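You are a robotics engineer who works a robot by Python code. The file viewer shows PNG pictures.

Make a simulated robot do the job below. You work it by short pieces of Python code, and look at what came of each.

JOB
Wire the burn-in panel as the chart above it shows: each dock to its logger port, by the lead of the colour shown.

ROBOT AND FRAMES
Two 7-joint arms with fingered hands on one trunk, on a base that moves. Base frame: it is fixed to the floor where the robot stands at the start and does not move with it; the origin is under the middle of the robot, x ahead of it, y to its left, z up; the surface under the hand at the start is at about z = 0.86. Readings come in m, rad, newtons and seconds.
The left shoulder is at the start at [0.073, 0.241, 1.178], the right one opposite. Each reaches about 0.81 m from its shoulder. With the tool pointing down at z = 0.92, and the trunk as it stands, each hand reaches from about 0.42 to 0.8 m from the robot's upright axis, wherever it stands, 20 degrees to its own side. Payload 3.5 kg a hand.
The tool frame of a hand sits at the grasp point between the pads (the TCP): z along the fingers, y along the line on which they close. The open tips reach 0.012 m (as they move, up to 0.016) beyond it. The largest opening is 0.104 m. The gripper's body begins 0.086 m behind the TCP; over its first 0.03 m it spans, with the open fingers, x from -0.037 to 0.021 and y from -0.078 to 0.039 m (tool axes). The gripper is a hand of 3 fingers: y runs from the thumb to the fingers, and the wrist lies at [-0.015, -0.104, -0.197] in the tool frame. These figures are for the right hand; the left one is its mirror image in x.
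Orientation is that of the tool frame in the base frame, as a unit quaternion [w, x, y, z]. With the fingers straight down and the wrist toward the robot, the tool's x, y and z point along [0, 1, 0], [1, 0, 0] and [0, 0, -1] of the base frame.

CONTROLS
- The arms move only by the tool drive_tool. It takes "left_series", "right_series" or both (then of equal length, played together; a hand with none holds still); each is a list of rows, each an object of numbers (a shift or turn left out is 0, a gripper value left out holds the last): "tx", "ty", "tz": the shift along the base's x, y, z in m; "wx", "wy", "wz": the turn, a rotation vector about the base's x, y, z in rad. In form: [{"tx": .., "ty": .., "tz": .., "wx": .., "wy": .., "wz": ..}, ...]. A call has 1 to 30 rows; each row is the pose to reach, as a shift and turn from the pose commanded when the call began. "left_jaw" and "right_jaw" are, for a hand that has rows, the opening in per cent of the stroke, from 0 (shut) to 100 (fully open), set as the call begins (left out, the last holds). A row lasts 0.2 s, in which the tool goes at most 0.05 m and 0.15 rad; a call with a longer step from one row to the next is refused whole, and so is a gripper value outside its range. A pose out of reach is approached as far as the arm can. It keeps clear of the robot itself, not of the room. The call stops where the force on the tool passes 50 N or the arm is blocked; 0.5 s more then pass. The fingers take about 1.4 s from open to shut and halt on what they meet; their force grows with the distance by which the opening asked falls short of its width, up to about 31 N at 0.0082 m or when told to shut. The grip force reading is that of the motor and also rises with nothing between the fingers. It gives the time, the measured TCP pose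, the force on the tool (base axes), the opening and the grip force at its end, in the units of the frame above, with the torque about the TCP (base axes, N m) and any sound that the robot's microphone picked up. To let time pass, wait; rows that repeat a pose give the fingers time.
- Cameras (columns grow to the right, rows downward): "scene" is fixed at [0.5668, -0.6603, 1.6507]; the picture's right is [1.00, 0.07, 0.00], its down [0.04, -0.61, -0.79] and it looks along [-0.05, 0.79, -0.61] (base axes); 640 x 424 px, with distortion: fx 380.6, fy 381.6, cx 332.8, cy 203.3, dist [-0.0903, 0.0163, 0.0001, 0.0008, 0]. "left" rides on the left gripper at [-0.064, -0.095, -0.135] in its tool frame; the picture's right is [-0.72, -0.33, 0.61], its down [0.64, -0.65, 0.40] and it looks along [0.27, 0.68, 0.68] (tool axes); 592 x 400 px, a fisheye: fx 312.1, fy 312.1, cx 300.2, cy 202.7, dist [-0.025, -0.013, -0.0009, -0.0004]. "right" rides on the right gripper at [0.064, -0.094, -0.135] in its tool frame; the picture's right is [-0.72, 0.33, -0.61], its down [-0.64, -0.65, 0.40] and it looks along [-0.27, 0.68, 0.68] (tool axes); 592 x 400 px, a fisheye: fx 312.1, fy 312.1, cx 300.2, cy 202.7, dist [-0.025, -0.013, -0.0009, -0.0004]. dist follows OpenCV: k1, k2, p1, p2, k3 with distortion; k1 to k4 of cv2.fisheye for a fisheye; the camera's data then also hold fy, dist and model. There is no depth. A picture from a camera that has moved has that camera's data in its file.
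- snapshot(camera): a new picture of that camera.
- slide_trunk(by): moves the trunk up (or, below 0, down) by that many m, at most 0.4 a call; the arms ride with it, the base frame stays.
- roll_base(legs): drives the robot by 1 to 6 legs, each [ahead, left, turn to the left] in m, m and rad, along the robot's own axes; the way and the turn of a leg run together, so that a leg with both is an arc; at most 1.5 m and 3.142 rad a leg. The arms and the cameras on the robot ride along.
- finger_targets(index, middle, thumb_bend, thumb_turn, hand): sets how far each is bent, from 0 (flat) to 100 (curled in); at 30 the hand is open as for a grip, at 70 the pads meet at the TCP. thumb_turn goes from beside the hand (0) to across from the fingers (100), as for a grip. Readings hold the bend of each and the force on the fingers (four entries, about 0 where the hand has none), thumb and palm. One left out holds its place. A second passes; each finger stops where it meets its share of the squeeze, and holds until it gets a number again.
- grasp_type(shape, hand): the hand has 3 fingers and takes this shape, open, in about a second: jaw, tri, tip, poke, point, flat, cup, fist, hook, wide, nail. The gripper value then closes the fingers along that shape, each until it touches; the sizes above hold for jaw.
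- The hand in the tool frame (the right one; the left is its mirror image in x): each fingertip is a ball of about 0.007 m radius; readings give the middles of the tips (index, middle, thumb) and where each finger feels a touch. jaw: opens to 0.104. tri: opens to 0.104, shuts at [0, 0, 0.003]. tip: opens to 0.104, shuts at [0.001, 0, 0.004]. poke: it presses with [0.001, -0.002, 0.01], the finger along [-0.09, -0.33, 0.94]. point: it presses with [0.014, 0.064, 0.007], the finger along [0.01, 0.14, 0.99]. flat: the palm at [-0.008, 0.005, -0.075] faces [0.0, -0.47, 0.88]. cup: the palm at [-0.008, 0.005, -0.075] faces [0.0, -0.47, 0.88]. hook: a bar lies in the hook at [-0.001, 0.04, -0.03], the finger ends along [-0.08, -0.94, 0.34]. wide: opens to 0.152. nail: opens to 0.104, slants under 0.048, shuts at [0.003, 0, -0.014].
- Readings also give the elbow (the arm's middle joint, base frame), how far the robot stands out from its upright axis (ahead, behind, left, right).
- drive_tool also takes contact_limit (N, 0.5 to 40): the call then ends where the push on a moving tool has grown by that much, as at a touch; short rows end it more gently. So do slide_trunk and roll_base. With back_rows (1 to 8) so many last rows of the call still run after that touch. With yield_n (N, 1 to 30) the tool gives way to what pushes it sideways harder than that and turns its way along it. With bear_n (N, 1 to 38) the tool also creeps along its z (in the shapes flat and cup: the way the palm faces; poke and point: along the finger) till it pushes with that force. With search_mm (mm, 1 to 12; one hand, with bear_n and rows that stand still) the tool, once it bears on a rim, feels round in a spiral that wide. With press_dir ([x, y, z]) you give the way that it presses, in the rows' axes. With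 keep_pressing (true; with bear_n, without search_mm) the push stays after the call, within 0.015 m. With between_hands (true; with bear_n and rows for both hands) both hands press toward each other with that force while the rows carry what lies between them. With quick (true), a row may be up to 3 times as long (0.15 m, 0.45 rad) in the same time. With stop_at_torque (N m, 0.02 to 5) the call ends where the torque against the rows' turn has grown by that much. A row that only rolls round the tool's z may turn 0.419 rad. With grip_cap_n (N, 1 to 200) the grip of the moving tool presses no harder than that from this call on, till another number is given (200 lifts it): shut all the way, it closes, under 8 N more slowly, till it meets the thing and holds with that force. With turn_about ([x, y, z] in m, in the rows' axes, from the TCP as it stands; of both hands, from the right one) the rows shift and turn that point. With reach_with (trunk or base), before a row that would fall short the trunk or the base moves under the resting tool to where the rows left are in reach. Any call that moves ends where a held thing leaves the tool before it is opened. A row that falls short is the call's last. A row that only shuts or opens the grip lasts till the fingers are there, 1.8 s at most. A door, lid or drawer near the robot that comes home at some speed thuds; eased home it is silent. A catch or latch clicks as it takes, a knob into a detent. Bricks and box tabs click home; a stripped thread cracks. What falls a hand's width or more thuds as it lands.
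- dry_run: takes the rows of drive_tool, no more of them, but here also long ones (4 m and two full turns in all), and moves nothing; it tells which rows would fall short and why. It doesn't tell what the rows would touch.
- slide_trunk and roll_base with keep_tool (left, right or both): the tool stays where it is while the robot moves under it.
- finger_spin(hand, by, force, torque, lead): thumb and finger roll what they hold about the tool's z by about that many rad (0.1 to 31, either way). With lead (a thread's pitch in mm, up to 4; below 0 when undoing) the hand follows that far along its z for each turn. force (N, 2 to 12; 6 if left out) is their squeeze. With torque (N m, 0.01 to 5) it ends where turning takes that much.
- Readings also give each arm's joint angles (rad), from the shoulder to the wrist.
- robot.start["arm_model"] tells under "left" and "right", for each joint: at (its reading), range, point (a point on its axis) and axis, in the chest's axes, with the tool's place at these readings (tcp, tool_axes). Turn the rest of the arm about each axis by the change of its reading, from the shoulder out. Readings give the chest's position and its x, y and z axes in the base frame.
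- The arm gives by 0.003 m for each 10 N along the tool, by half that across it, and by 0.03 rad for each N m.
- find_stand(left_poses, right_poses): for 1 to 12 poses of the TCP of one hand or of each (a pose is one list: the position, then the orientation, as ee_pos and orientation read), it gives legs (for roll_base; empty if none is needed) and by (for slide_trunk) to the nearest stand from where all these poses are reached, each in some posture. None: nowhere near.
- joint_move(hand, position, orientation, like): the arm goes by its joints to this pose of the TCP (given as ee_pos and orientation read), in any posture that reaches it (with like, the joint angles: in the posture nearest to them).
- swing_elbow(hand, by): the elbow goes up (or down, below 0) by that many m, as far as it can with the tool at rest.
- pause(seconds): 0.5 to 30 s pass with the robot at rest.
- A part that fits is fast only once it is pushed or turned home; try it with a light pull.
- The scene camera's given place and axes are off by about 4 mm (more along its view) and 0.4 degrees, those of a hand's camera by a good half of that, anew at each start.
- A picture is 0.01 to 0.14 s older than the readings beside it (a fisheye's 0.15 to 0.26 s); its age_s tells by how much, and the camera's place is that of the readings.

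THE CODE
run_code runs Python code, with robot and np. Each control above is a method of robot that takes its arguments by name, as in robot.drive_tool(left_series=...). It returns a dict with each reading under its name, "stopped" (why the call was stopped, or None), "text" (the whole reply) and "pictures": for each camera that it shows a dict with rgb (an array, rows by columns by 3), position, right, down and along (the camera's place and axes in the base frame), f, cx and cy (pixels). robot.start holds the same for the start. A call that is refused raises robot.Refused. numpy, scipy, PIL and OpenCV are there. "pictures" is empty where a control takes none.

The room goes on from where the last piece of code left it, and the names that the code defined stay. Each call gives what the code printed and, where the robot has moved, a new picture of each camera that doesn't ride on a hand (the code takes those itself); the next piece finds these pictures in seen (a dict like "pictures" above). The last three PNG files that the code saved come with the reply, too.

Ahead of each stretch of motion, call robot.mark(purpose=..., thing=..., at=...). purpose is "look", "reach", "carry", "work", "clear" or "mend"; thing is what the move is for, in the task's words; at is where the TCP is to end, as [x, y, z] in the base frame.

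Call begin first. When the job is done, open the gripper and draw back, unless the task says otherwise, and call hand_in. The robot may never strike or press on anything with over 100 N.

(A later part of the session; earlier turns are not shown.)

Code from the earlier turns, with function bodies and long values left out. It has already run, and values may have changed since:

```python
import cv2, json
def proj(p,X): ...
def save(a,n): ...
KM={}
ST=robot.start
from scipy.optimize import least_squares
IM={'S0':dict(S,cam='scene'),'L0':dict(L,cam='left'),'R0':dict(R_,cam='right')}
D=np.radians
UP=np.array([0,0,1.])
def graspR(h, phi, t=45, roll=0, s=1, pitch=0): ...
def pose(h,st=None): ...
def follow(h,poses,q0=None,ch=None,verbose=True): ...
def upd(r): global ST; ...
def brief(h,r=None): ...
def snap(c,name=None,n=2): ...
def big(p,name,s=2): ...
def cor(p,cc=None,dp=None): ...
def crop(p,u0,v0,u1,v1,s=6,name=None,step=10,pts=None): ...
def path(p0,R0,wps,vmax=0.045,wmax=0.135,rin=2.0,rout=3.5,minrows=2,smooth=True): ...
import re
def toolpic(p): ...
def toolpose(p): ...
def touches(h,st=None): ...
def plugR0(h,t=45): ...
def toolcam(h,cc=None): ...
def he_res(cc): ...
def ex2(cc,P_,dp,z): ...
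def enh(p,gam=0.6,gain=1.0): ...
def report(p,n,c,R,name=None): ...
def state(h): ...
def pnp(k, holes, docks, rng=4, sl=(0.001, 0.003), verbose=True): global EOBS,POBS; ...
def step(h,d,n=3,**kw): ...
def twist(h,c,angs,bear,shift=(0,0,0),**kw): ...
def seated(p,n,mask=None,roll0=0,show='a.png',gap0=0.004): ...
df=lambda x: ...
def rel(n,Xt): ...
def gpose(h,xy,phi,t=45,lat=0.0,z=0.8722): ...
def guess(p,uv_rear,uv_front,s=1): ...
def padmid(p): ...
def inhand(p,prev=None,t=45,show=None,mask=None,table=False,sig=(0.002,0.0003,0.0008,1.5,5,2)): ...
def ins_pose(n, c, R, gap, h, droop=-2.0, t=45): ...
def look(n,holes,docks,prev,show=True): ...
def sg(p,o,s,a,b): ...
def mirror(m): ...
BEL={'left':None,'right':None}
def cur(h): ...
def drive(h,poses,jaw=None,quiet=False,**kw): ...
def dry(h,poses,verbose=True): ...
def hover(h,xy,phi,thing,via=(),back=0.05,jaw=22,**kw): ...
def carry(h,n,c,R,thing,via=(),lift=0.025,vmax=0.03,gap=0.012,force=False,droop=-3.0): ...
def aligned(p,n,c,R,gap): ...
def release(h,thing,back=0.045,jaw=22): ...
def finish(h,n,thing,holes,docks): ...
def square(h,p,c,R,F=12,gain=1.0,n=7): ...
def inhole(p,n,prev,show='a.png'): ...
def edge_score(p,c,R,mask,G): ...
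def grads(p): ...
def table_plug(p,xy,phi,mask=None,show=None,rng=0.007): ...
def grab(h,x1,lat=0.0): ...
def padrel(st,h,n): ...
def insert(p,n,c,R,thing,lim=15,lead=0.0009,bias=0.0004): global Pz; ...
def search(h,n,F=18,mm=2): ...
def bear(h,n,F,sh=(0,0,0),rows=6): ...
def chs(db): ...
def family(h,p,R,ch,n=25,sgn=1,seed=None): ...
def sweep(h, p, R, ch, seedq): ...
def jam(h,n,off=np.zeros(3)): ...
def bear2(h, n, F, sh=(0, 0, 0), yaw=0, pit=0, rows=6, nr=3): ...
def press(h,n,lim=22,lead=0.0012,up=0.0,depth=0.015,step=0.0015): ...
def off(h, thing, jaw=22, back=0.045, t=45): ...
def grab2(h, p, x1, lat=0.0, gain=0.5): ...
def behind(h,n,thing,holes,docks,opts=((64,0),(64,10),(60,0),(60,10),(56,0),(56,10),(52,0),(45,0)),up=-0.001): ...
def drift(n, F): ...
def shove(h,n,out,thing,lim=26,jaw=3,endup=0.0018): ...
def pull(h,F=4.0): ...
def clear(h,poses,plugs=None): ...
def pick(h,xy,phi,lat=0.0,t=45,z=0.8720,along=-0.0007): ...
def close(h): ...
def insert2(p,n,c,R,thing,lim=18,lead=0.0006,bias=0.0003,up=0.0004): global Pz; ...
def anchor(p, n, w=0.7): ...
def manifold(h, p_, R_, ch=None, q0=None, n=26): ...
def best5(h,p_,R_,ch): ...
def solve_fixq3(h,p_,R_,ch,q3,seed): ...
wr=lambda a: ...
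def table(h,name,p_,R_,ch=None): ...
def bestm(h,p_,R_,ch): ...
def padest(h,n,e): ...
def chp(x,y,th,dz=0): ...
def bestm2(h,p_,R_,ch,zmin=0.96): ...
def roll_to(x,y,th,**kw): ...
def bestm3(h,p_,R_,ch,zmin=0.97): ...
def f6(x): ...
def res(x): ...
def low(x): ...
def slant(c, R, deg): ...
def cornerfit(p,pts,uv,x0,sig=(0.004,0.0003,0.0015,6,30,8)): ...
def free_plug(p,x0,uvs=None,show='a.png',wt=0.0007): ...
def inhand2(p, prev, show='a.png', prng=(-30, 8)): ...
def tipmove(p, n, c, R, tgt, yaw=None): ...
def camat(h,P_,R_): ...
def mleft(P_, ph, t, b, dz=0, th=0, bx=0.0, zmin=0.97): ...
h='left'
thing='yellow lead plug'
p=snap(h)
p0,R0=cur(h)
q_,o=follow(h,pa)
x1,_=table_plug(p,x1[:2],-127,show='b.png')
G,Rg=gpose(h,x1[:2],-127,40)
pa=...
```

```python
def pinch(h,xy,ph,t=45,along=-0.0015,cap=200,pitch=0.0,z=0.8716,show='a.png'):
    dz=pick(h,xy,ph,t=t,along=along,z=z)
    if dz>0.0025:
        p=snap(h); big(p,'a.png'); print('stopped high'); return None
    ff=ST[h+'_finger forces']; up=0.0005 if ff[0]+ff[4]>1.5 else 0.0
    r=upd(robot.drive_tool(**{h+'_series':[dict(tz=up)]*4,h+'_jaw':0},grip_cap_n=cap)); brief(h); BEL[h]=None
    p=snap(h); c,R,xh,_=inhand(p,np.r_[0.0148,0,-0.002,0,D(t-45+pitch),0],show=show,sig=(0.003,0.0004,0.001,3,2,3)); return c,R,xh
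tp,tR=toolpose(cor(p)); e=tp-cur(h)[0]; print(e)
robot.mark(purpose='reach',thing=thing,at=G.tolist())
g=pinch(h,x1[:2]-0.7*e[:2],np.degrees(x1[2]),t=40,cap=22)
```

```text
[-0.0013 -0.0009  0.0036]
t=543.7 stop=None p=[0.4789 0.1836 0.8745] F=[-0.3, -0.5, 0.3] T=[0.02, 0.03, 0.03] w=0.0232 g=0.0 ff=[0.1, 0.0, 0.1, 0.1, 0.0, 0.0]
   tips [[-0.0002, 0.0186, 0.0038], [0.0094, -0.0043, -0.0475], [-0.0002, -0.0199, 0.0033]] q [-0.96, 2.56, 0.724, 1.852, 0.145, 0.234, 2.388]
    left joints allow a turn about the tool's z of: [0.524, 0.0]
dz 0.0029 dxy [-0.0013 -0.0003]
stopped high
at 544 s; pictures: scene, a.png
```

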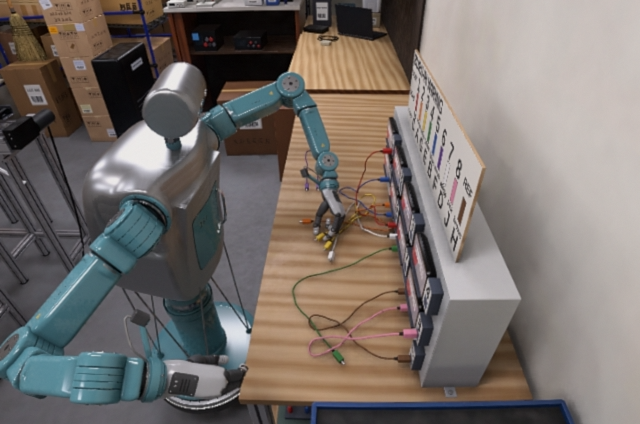

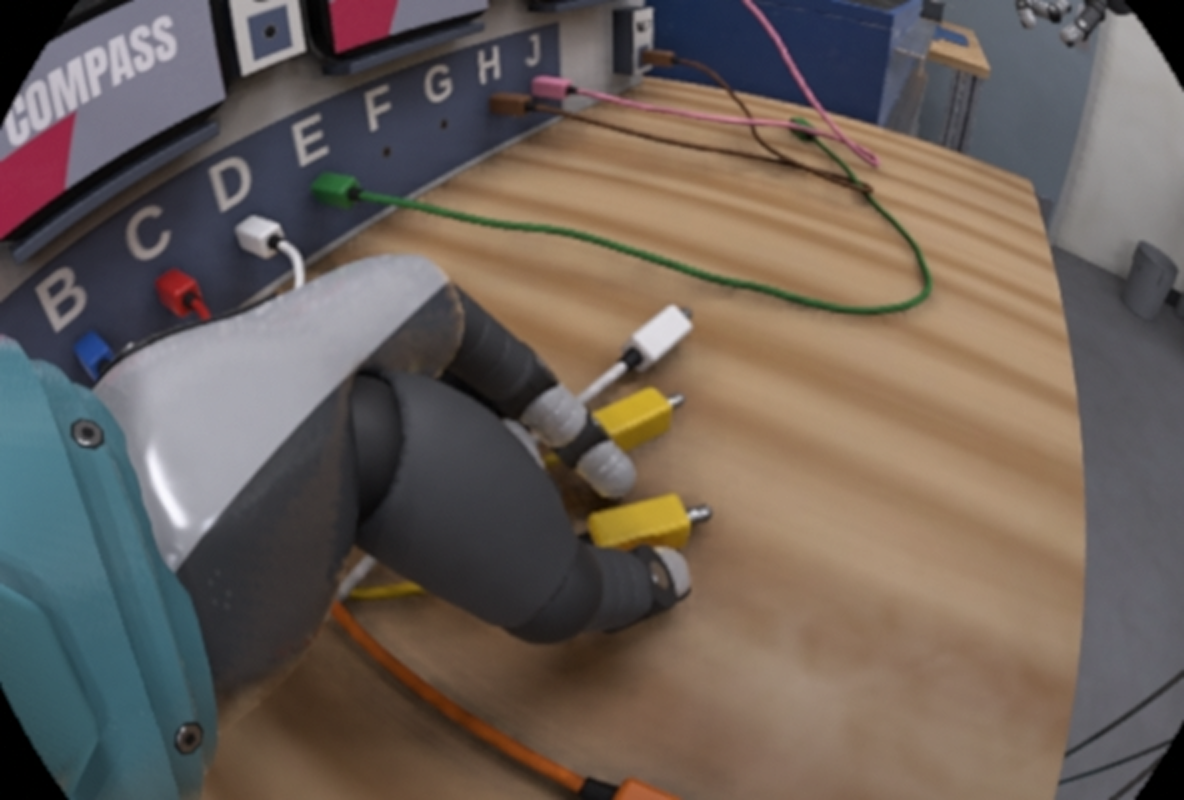

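```python
def settle_close(h,t,cap=200,pitch=0.0,down=0.005,show='a.png'):
    if down:
        BEL[h]=None; p0,R0=cur(h); k=int(round(down/0.00125)); drive(h,[(p0-UP*0.00125*i,R0) for i in range(1,k+1)],contact_limit=1.8)
    ff=ST[h+'_finger forces']; up=0.0005 if ff[0]+ff[4]>1.5 else 0.0
    r=upd(robot.drive_tool(**{h+'_series':[dict(tz=up)]*4,h+'_jaw':0},grip_cap_n=cap)); brief(h); BEL[h]=None
    p=snap(h); c,R,xh,_=inhand(p,np.r_[0.0148,0,-0.002,0,D(t-45+pitch),0],show=show,sig=(0.003,0.0004,0.001,3,2,3)); return c,R,xh
c,R,xh=settle_close(h,40,cap=22)
```

```text
t=544.8 stop=stopped in row 3 (left hand): the force on the tool changed by as much as was asked; the commanded pose now lies on the row's line, as far along as the tool got p=[0.481  0.1832 0.8717] F=[-0.6, 0.7, 0.7] T=[-0.01, 0.01, -0.01] w=0.0232 g=0.1 ff=[0.0, 0.0, 0.1, 0.1, 0.3, 0.0]
   tips [[-0.0002, 0.0186, 0.0038], [0.0094, -0.0043, -0.0475], [-0.0004, -0.0198, 0.0028]] q [-0.963, 2.56, 0.724, 1.85, 0.147, 0.232, 2.386]
    left_touch: [-, -, [0.005, -0.0213, 0.0117]] | left joints allow a turn about the tool's z of: [0.524, 0.0] | stopped in row 3 (left hand): the force on the tool changed by as much as was asked; the commanded pose now lies on the row's line, as far along as the tool got
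t=546.1 stop=None p=[0.4797 0.185  0.872 ] F=[0.3, -0.3, 0.5] T=[-0.02, -0.02, 0.0] w=0.0073 g=10.0 ff=[10.7, 0.0, 0.0, 0.0, 11.0, 0.0]
   tips [[-0.0009, 0.01, 0.0043], [0.0087, -0.0034, -0.051], [-0.0002, -0.012, 0.003]] q [-0.962, 2.559, 0.723, 1.85, 0.145, 0.234, 2.384]
    left_mean force: [-0.04, 0.3, 0.59] | left_touch: [[-0.0008, 0.0063, 0.0033], -, [0.0004, -0.0071, 0.0029]] | right_mean force: [-0.03, 0.1, -0.1] | left joints allow a turn about the tool's z of: [0.524, 0.0]
in hand: mm [15.61 -0.37 -2.79] deg [-2.  -4.1 -0.3] sd [0.21 0.33 0.46] [1.  1.4 1.6] rms 0.93 n 22 tip(a,l,up) [27.9 -2.  -3.1]
at 547 s; pictures: scene, a.png
```

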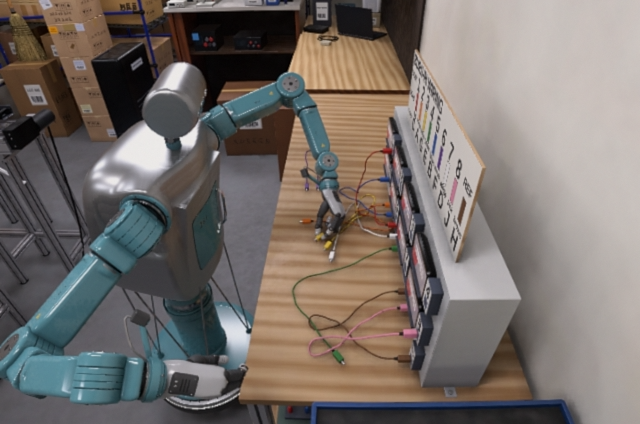

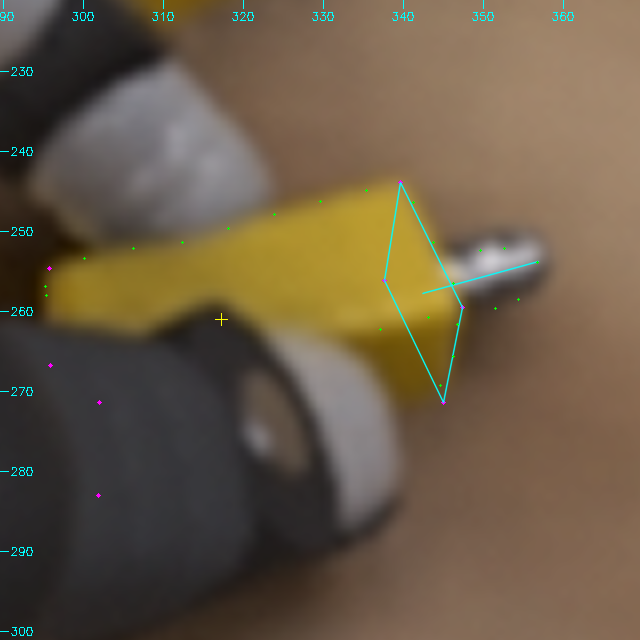

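```python
p0,R0=cur(h); T_=np.array([0.44,0.16,0.985]); pa=path(p0,R0,[(T_,graspR(h,-122,58))],vmax=0.02); r=dry(h,pa)
def knot(name='b.png',box=(290,160,410,300),k=8):
    s=snap('scene',n=4); a=s['rgb'][box[1]:box[3],box[0]:box[2]].astype(np.float32); a=cv2.resize(a,None,fx=k,fy=k,interpolation=cv2.INTER_LANCZOS4); b=cv2.GaussianBlur(a,(0,0),k*1.1); save(np.clip(a+1.1*(a-b),0,255).astype(np.uint8),name); return s
if 'every row' in r['text']:
    robot.mark(purpose='work',thing='yellow lead (draw it out of the tangle)',at=T_.tolist()); drive(h,pa,contact_limit=3.5)
    p=snap(h,n=1); big(p,'a.png'); s=knot()
```

```text
every row is in reach
t=552.2 stop=None p=[0.4399 0.159  0.9858] F=[1.6, 1.5, -0.8] T=[0.02, -0.02, 0.01] w=0.0104 g=10.0 ff=[8.8, 0.0, 0.0, 0.0, 8.4, 0.0]
   tips [[-0.0013, 0.0107, 0.0029], [0.0084, -0.0018, -0.0595], [-0.0011, -0.0119, 0.0021]] q [-0.838, 2.396, 0.834, 2.059, 0.346, 0.248, 2.492]
    left_touch: [[-0.0006, 0.0066, 0.003], -, [-0.0017, -0.0062, 0.0027]] | left joints allow a turn about the tool's z of: [1.047, -0.349]
at 552 s; pictures: scene, a.png, b.png
```

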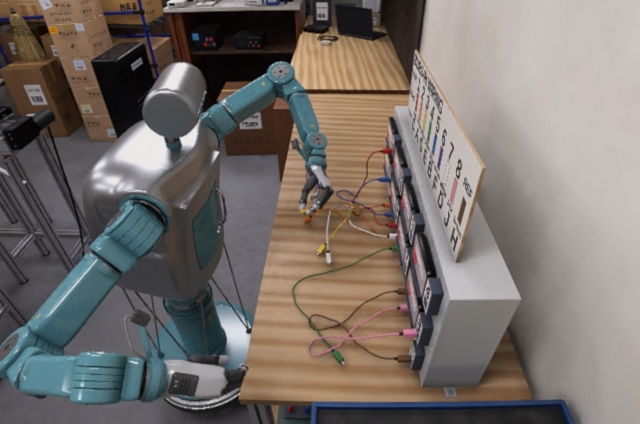

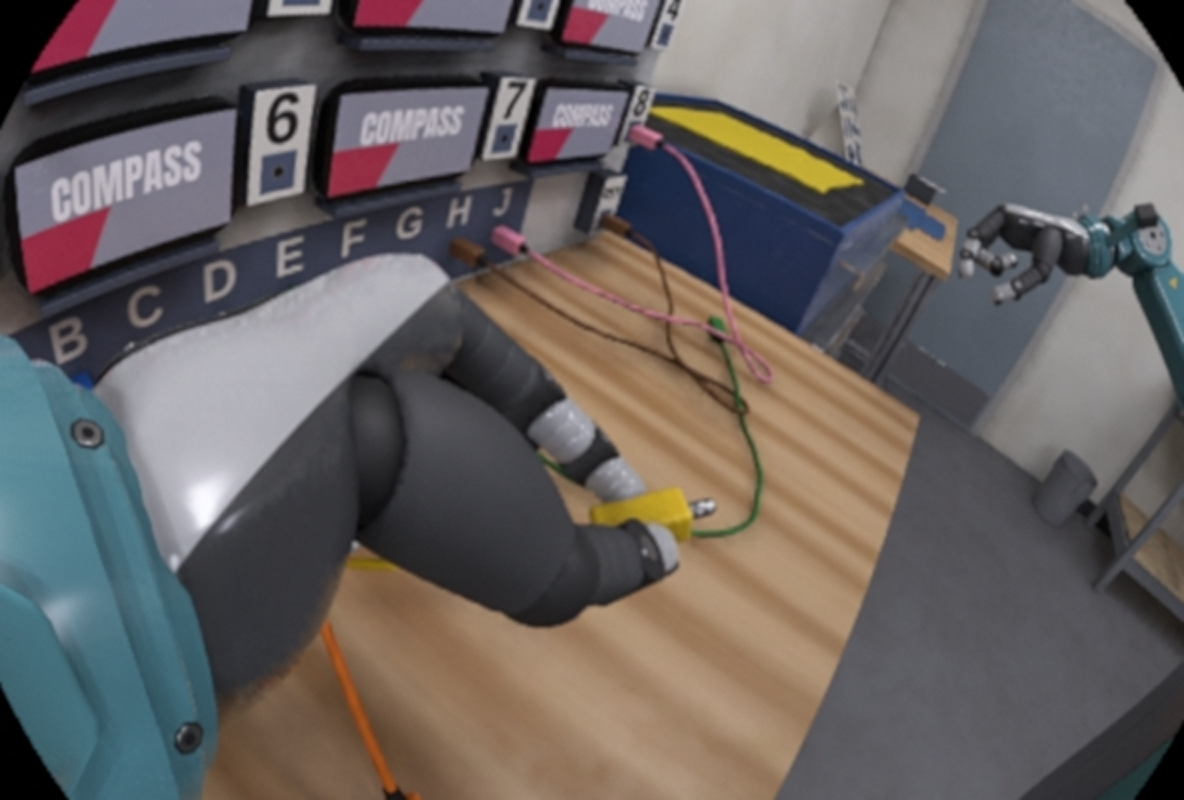

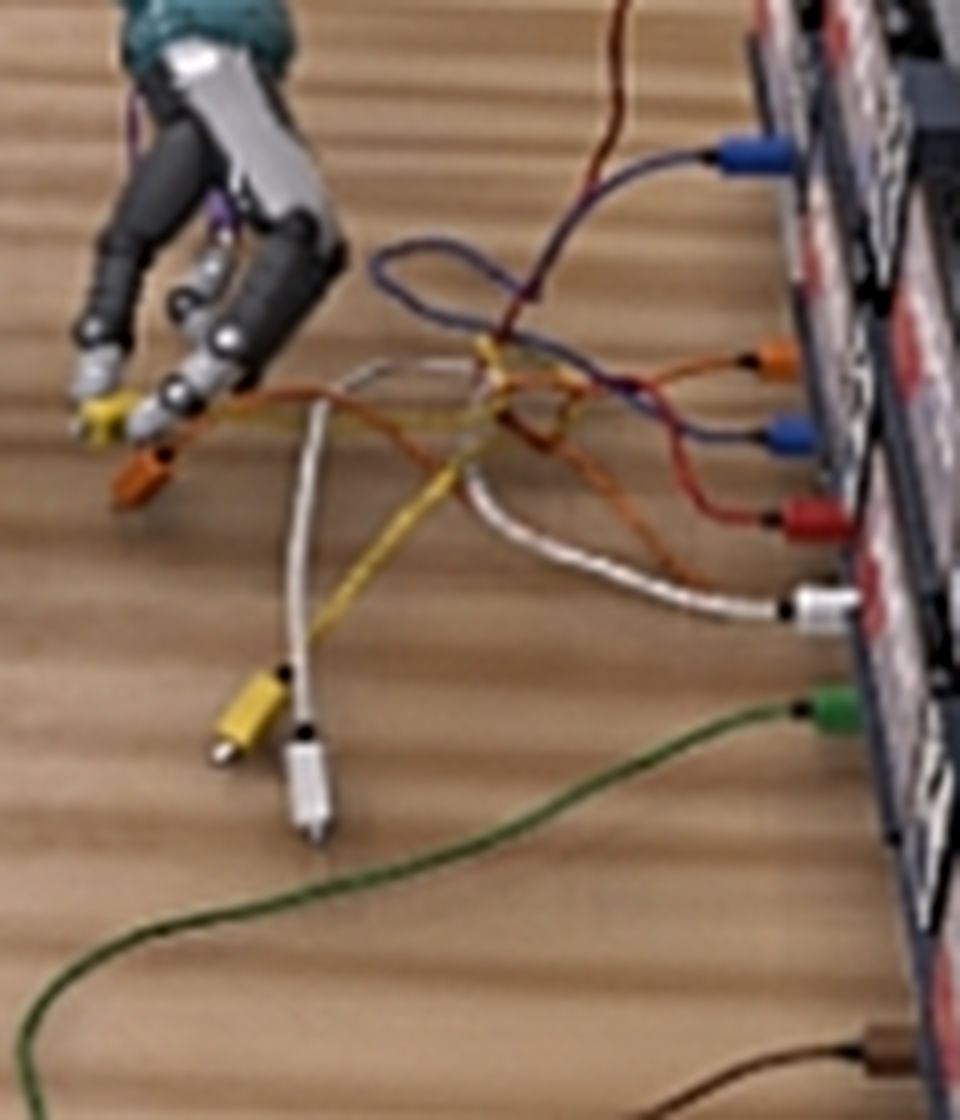

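```python
def pullroll(dy,dx=0.0,lim=3.0):
    r=upd(robot.roll_base(legs=[[dx,dy,0.0]],contact_limit=lim)); BEL['left']=BEL['right']=None
    print('base',ST['robot x, y, heading'],r['stopped'],'L',ST['left_ee_pos'],'F',ST['left_contact_force'],'g',ST['left_grip_force'],ST['left_width'],re.findall('heard.*',r['text'])); return r
robot.mark(purpose='work',thing='yellow lead (draw it out of the tangle)',at=[0.44,0.08,0.985])
r=pullroll(-0.08); s=knot(); p=snap(h,n=1); big(p,'a.png')
```

```text
base [-0.0018, 0.0651, -0.003] None L [0.4392, 0.0795, 0.9848] F [1.5, 1.9, -0.8] g 9.7 0.009 []
at 559 s; pictures: scene, b.png, a.png
```

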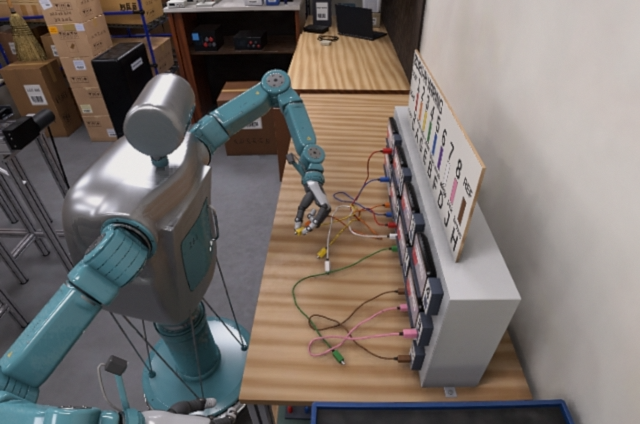

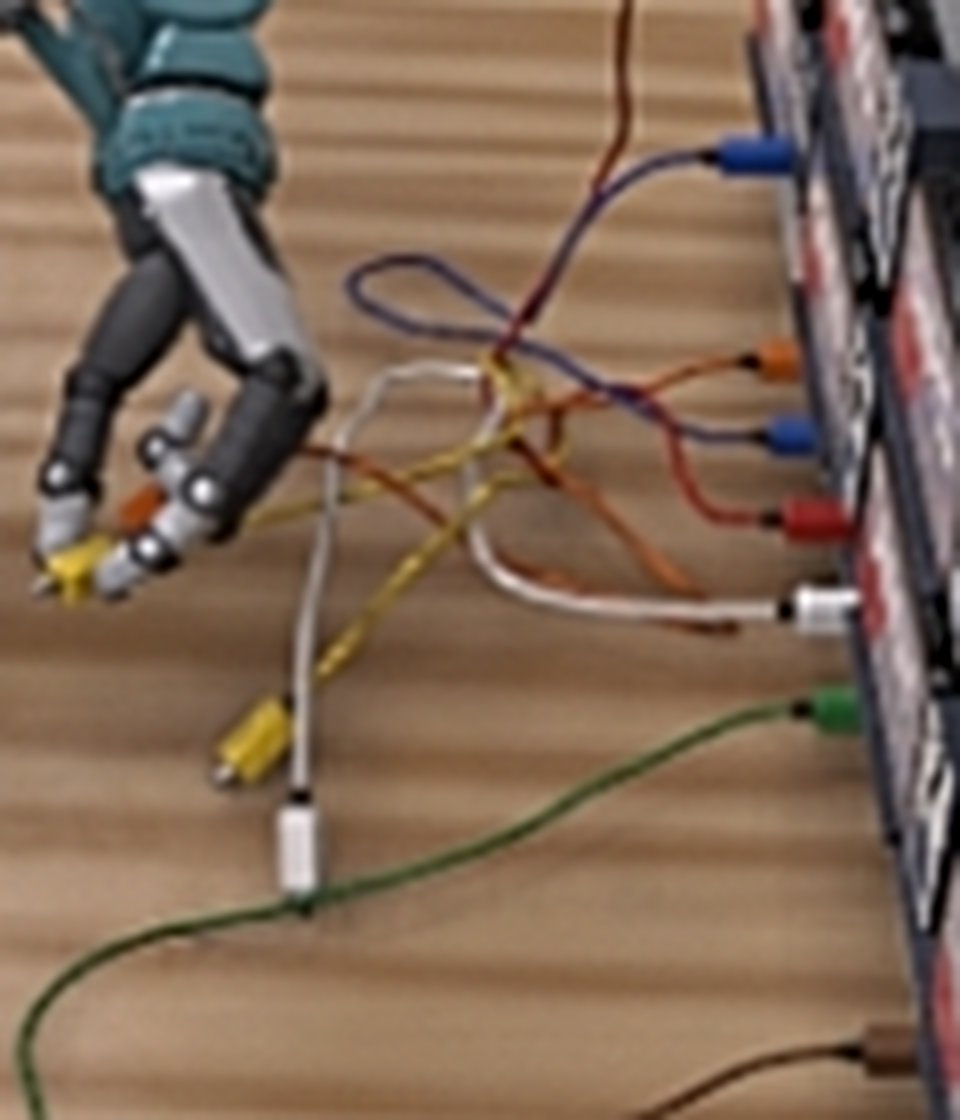

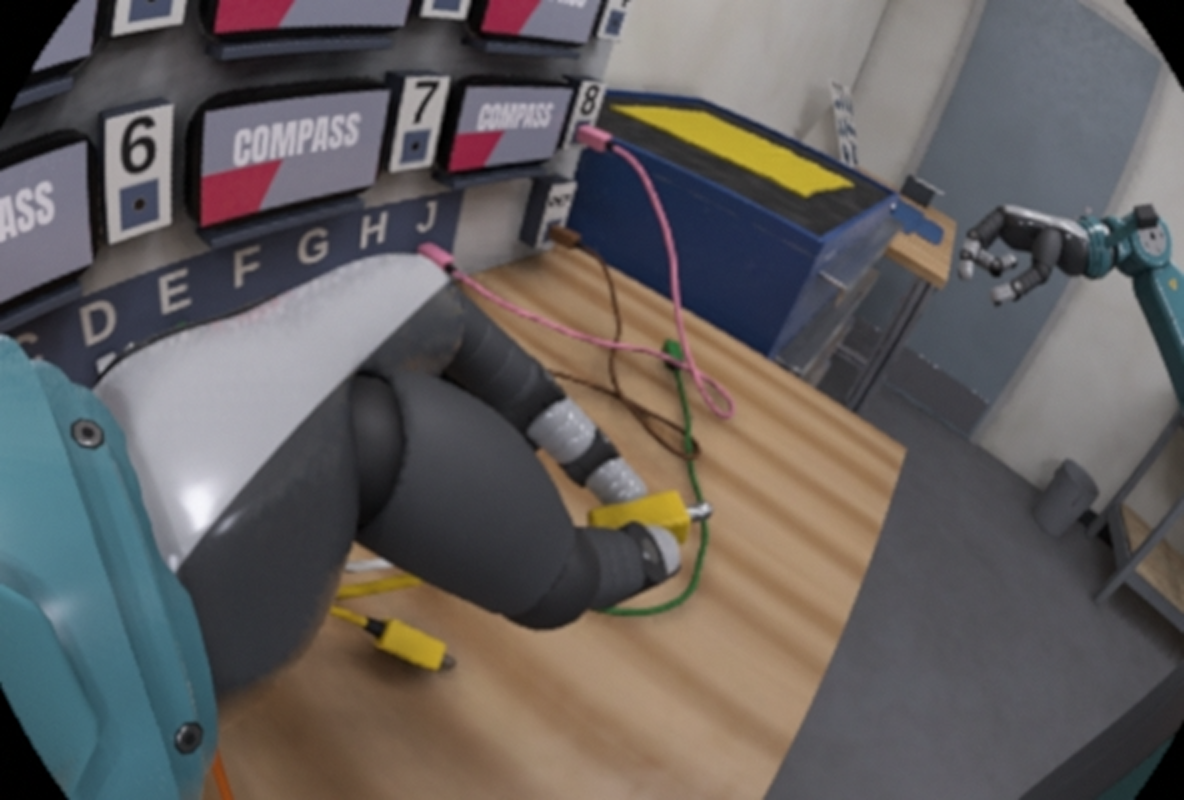

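```python
robot.mark(purpose='work',thing='yellow lead (draw it out of the tangle)',at=[0.44,-0.01,0.985])
r=pullroll(-0.09); s=knot(box=(290,170,410,300)); p=snap(h,n=1); big(p,'a.png')
```

```text
base [-0.0032, -0.0177, -0.006] None L [0.4395, -0.0099, 0.9855] F [1.4, 2.3, -1.1] g 22.3 0.009 []
at 565 s; pictures: scene, b.png, a.png
```

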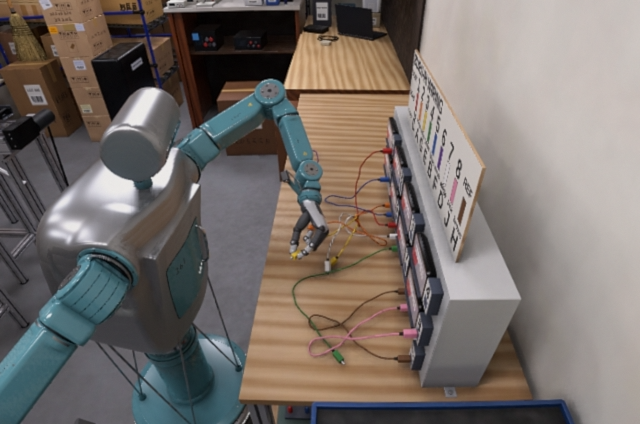

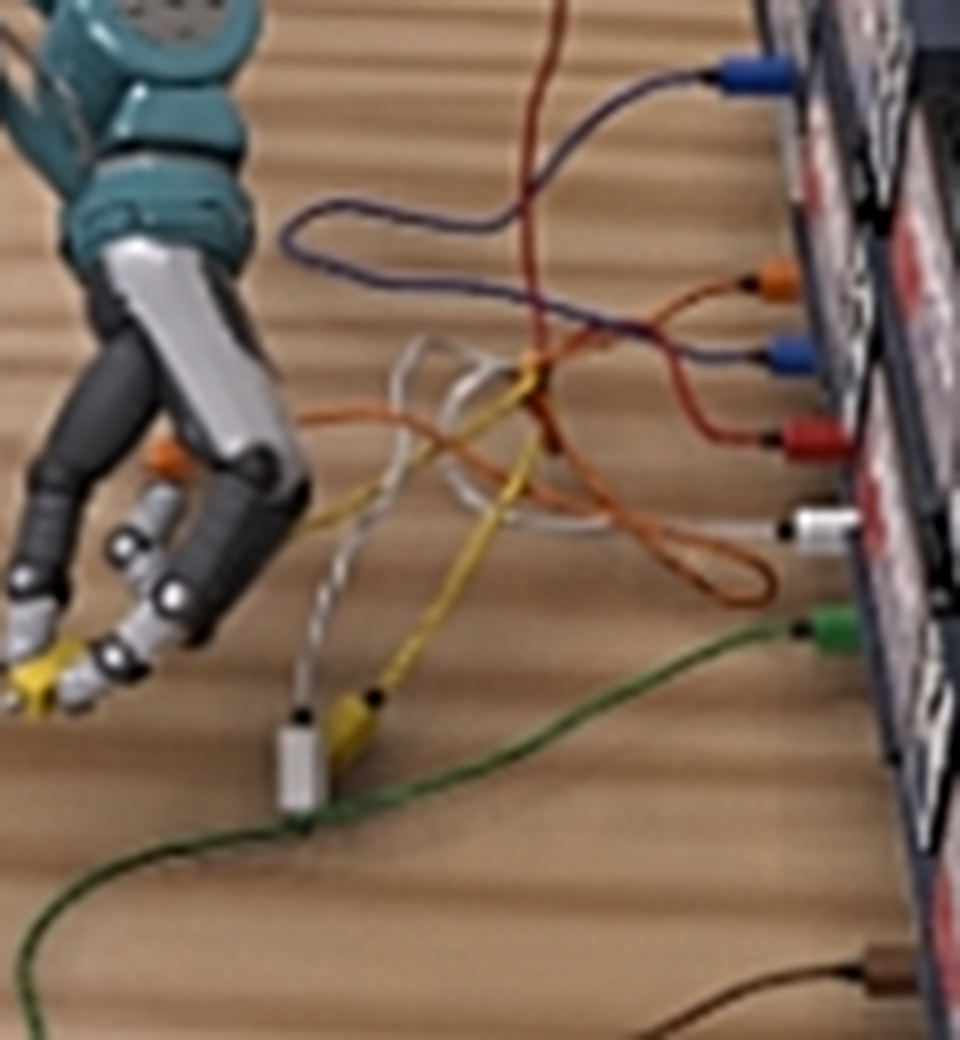

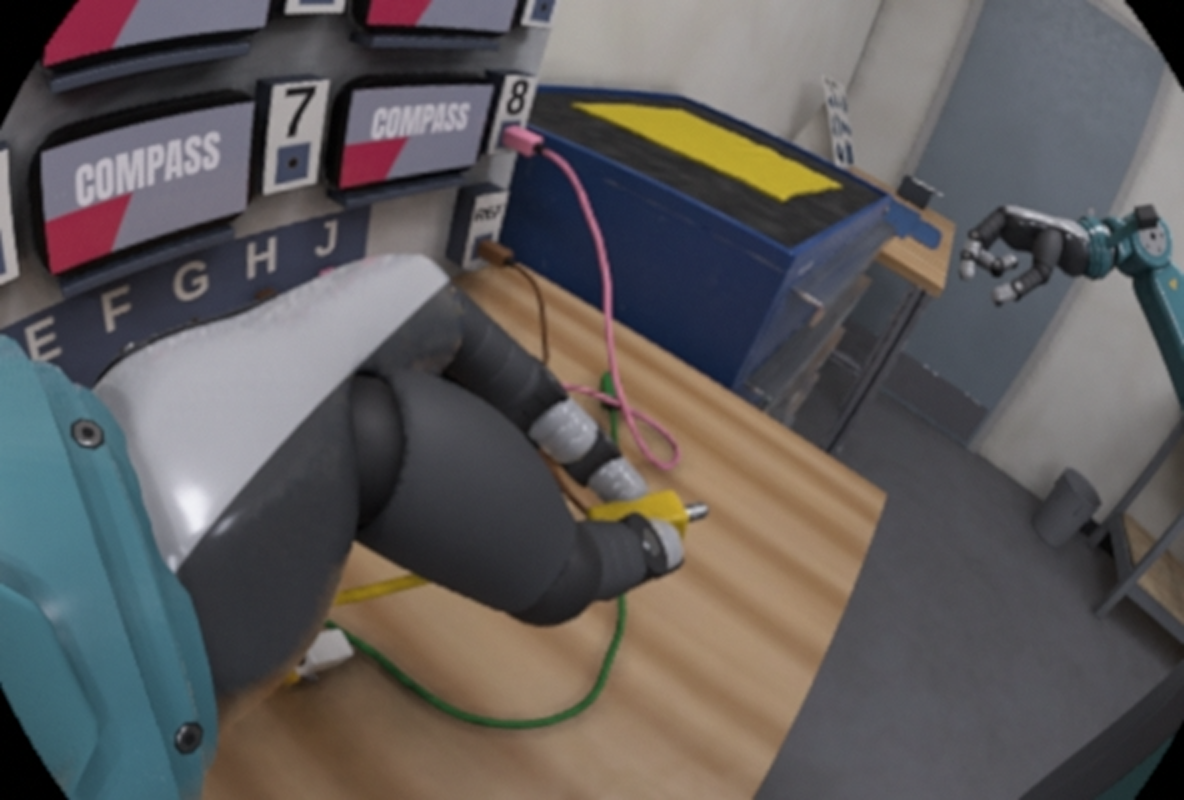

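```python
robot.mark(purpose='work',thing='yellow lead (draw it out of the tangle)',at=[0.44,-0.08,0.985])
r=pullroll(-0.07,lim=2.8); s=knot(box=(290,170,410,300))
```

```text
base [-0.0034, -0.0842, -0.002] stopped in leg 1: the force on the tool changed by as much as was asked; the commanded pose now lies on the row's line, as far along as the tool got L [0.4427, -0.0714, 0.9847] F [0.7, 2.1, -1.8] g 22.2 0.0089 []
at 571 s; pictures: scene, b.png
```

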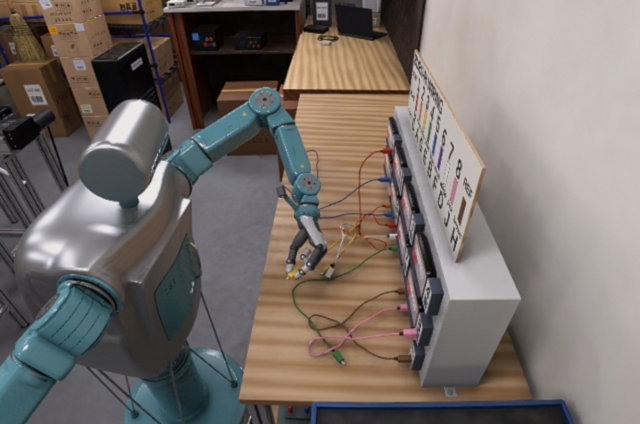

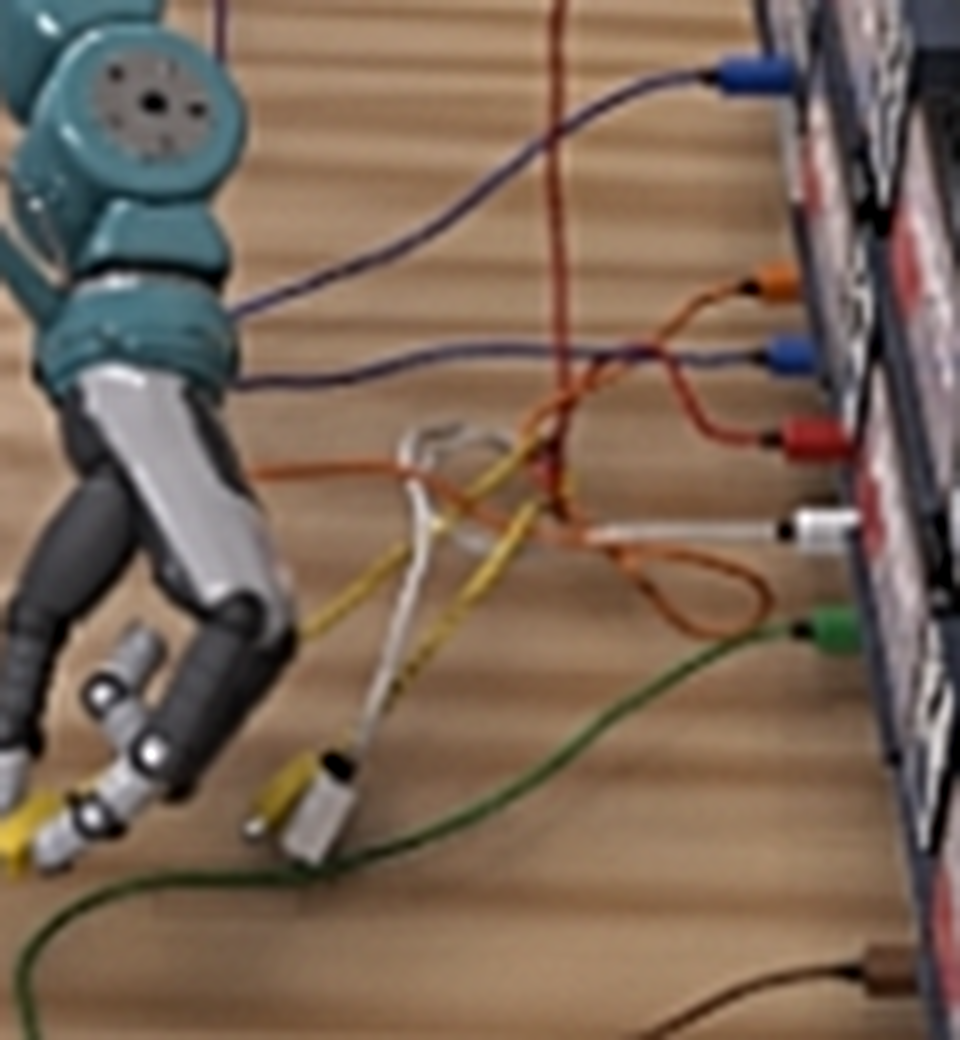

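```python
pr=snap('right',n=5); big(pr,'a.png'); u=proj(cor(pr),np.array([0.57,0.2,0.92])); print(u)
u0,v0=int(u[0]),int(u[1]); crop(pr,max(u0-55,0),v0-50,u0+65,v0+45,10,'b.png')
pl=snap('left',n=3); big(pl,'c.png')
```

```text
[-11.0546 198.0479]
at 579 s; pictures: a.png, b.png, c.png
```

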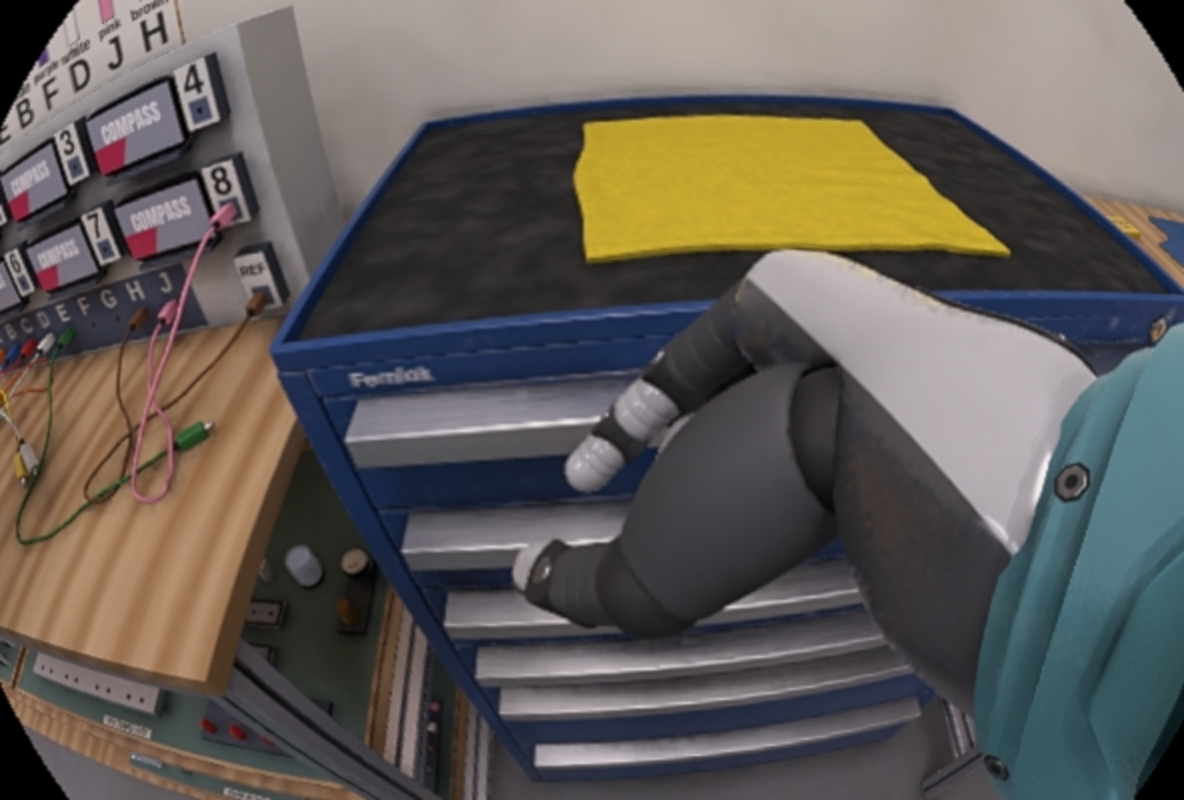

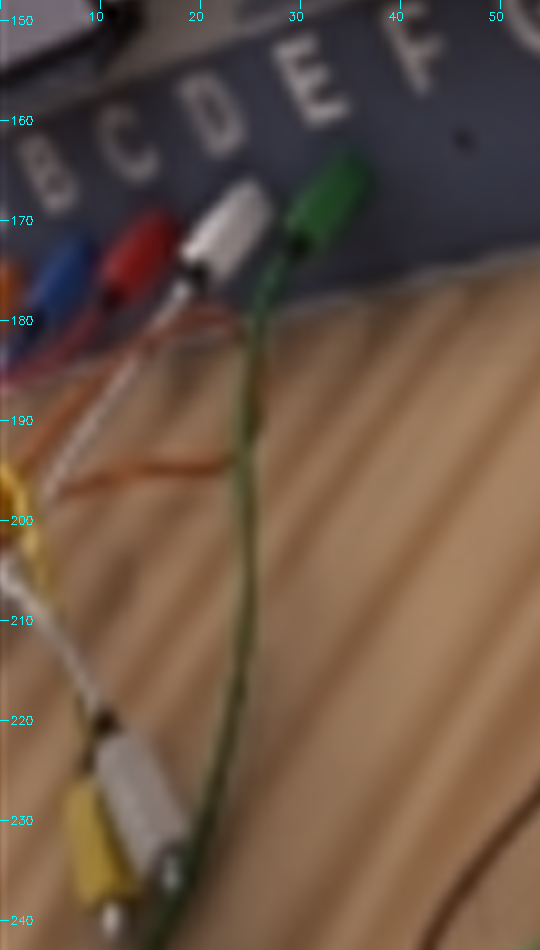

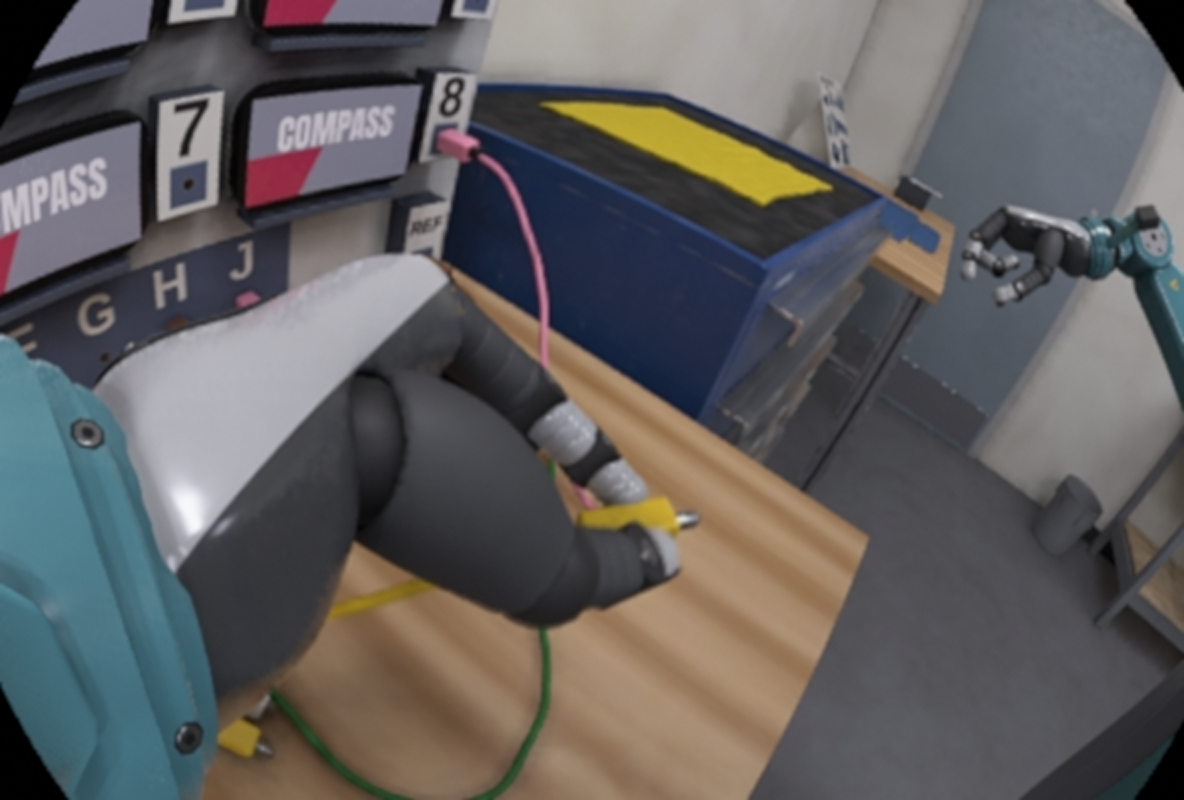

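```python
p0,R0=cur(h); T_=np.array([0.505,-0.035,0.882]); Rq=graspR(h,-110,39)
pa=path(p0,R0,[(np.array([0.47,-0.04,0.94]),graspR(h,-115,48)),(T_,Rq)],vmax=0.02); r=dry(h,pa+[(T_-0.01*UP,Rq)])
if 'every row' not in r['text']:
    T_=np.array([0.47,-0.02,0.90]); pa=path(p0,R0,[(T_,graspR(h,-118,45))],vmax=0.02); print('fallback')
robot.mark(purpose='carry',thing=thing,at=T_.tolist()); drive(h,pa)
p=snap(h,n=1); big(p,'a.png'); s_old=s; s=knot(box=(290,170,410,300))
def tri(p1,uv1,p2,uv2):
    a=cor(p1); b=cor(p2); r_=least_squares(lambda X:np.r_[proj(a,X)-uv1,proj(b,X)-uv2],np.array([0.57,0.2,0.92])); return r_.x.round(3),r_.fun.round(1)
print(tri(s_old,np.array([360.6,231.]),pr,np.array([2.,197.])))
```

```text
every row is in reach
t=584.8 stop=None p=[ 0.5023 -0.0368  0.8814] F=[-0.1, 0.4, -0.4] T=[0.03, -0.02, 0.01] w=0.0086 g=9.7 ff=[8.8, 0.0, 0.0, 0.0, 8.8, 0.1]
   tips [[-0.0003, 0.0096, 0.0042], [0.0084, -0.0018, -0.0595], [-0.0005, -0.0131, 0.0023]] q [-0.901, 2.506, 0.707, 1.986, 0.298, -0.079, 2.405]
    left_touch: [[-0.0008, 0.0057, 0.0037], -, [-0.0011, -0.0068, 0.0037]] | left joints allow a turn about the tool's z of: [0.349, -0.175]
(array([0.599, 0.179, 0.896]), array([ 0.1,  0.1, -0.1,  0. ]))
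at 585 s; pictures: scene, a.png, b.png
```

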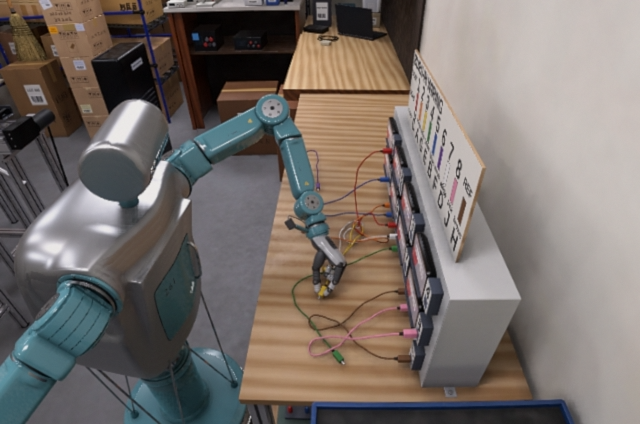

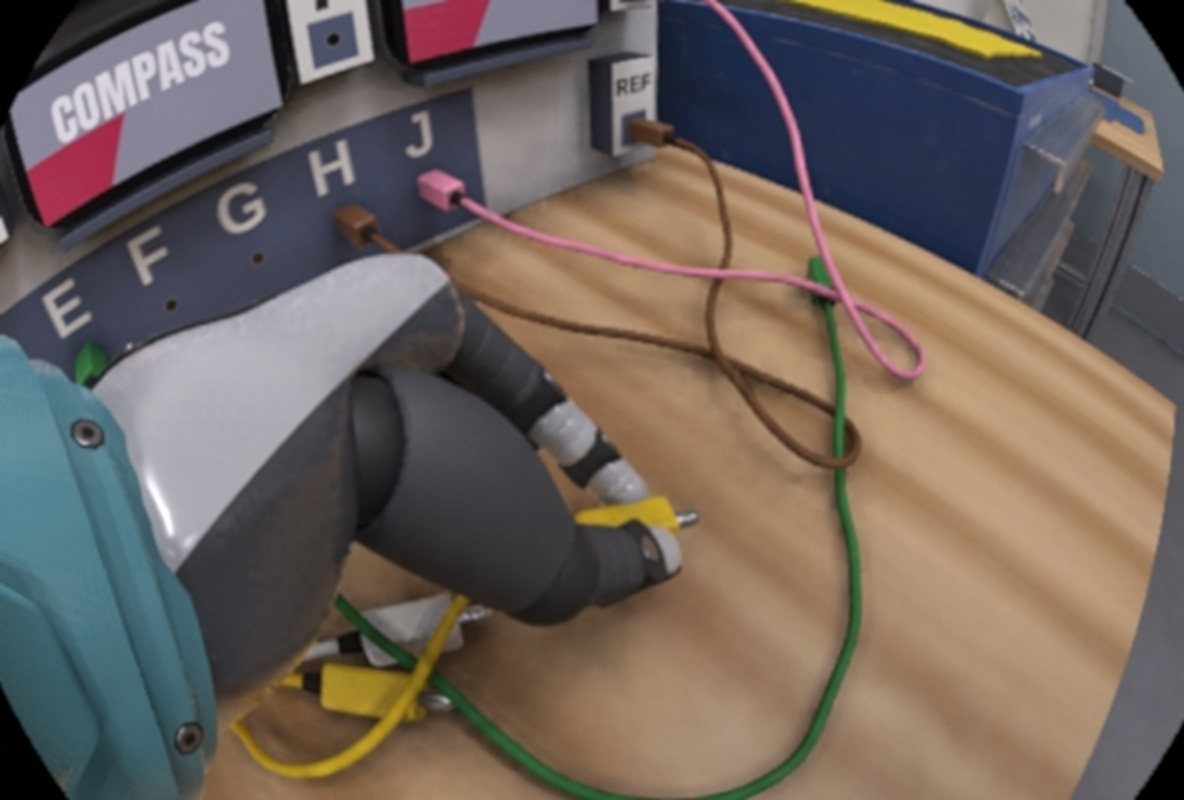

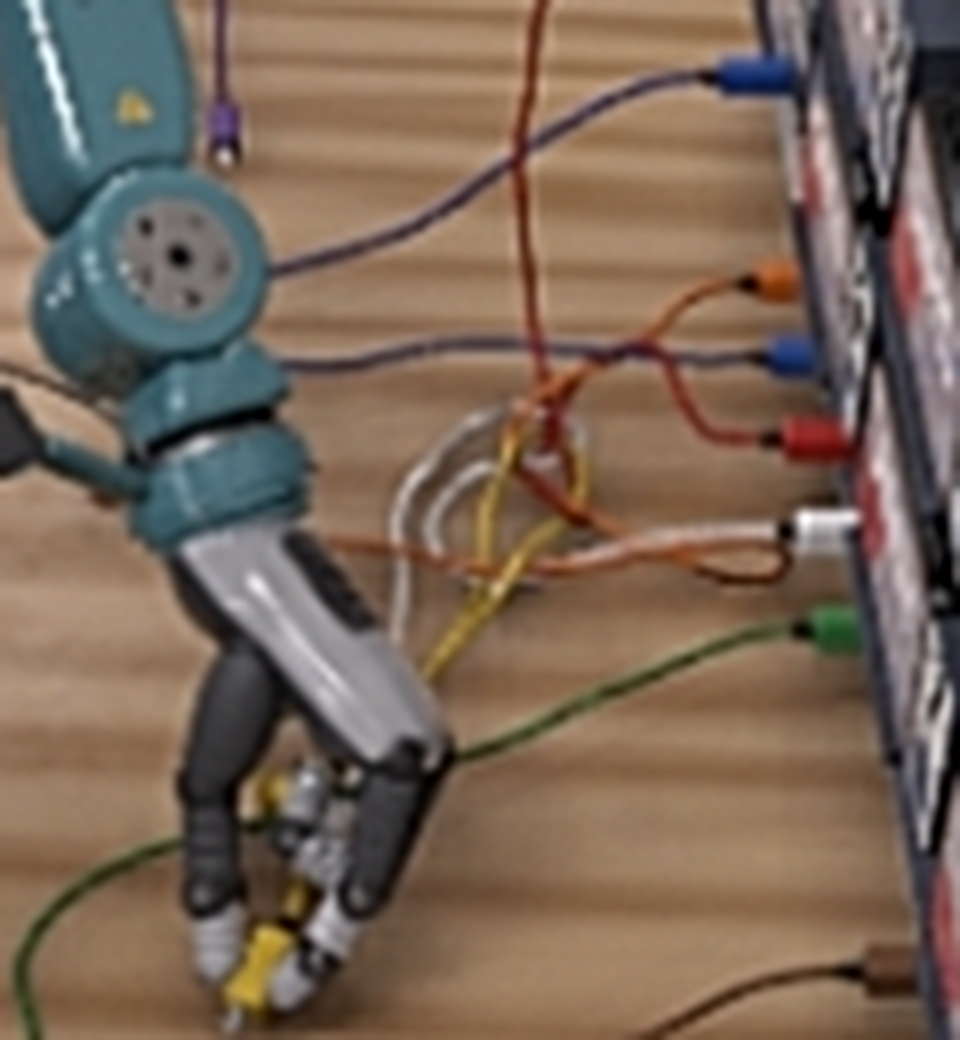

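```python
p0,R0=cur(h); drive(h,[(p0-UP*0.002*i,R0) for i in range(1,6)],contact_limit=2.0,quiet=True); print(pose(h)[0])
p0,R0=cur(h); tgt=np.array([0.49,0.02,0.965]); Rn=graspR(h,-85,42)
pa=[(p0,R0),(p0+[0,0,0.001],R0)]+path(p0+[0,0,0.001],R0,[(p0-0.03*R0[:,2],R0),(tgt,Rn)],vmax=0.025,wmax=0.12,rin=2,rout=2); r=dry(h,pa)
robot.mark(purpose='clear',thing=thing,at=tgt.tolist()); drive(h,pa if 'every row' in r['text'] else pa[:6],jaw=22)
p=snap(h,n=2); big(p,'a.png'); s=knot(box=(290,170,410,300))
```

```text
[ 0.5038 -0.0349  0.8728]
every row is in reach
t=589.8 stop=None p=[0.4898 0.0197 0.966 ] F=[0.2, 0.6, 0.6] T=[0.01, 0.01, 0.01] w=0.0236 g=0.0 ff=[0.0, 0.0, 0.0, 0.0, 0.0, 0.1]
   tips [[0.0002, 0.0197, 0.0048], [0.0088, -0.0038, -0.0487], [0.0, -0.0197, 0.0029]] q [-0.536, 2.3, 0.614, 2.356, 0.531, -0.48, 2.539]
    left joints allow a turn about the tool's z of: [0.873, -2.094]
at 590 s; pictures: scene, a.png, b.png
```

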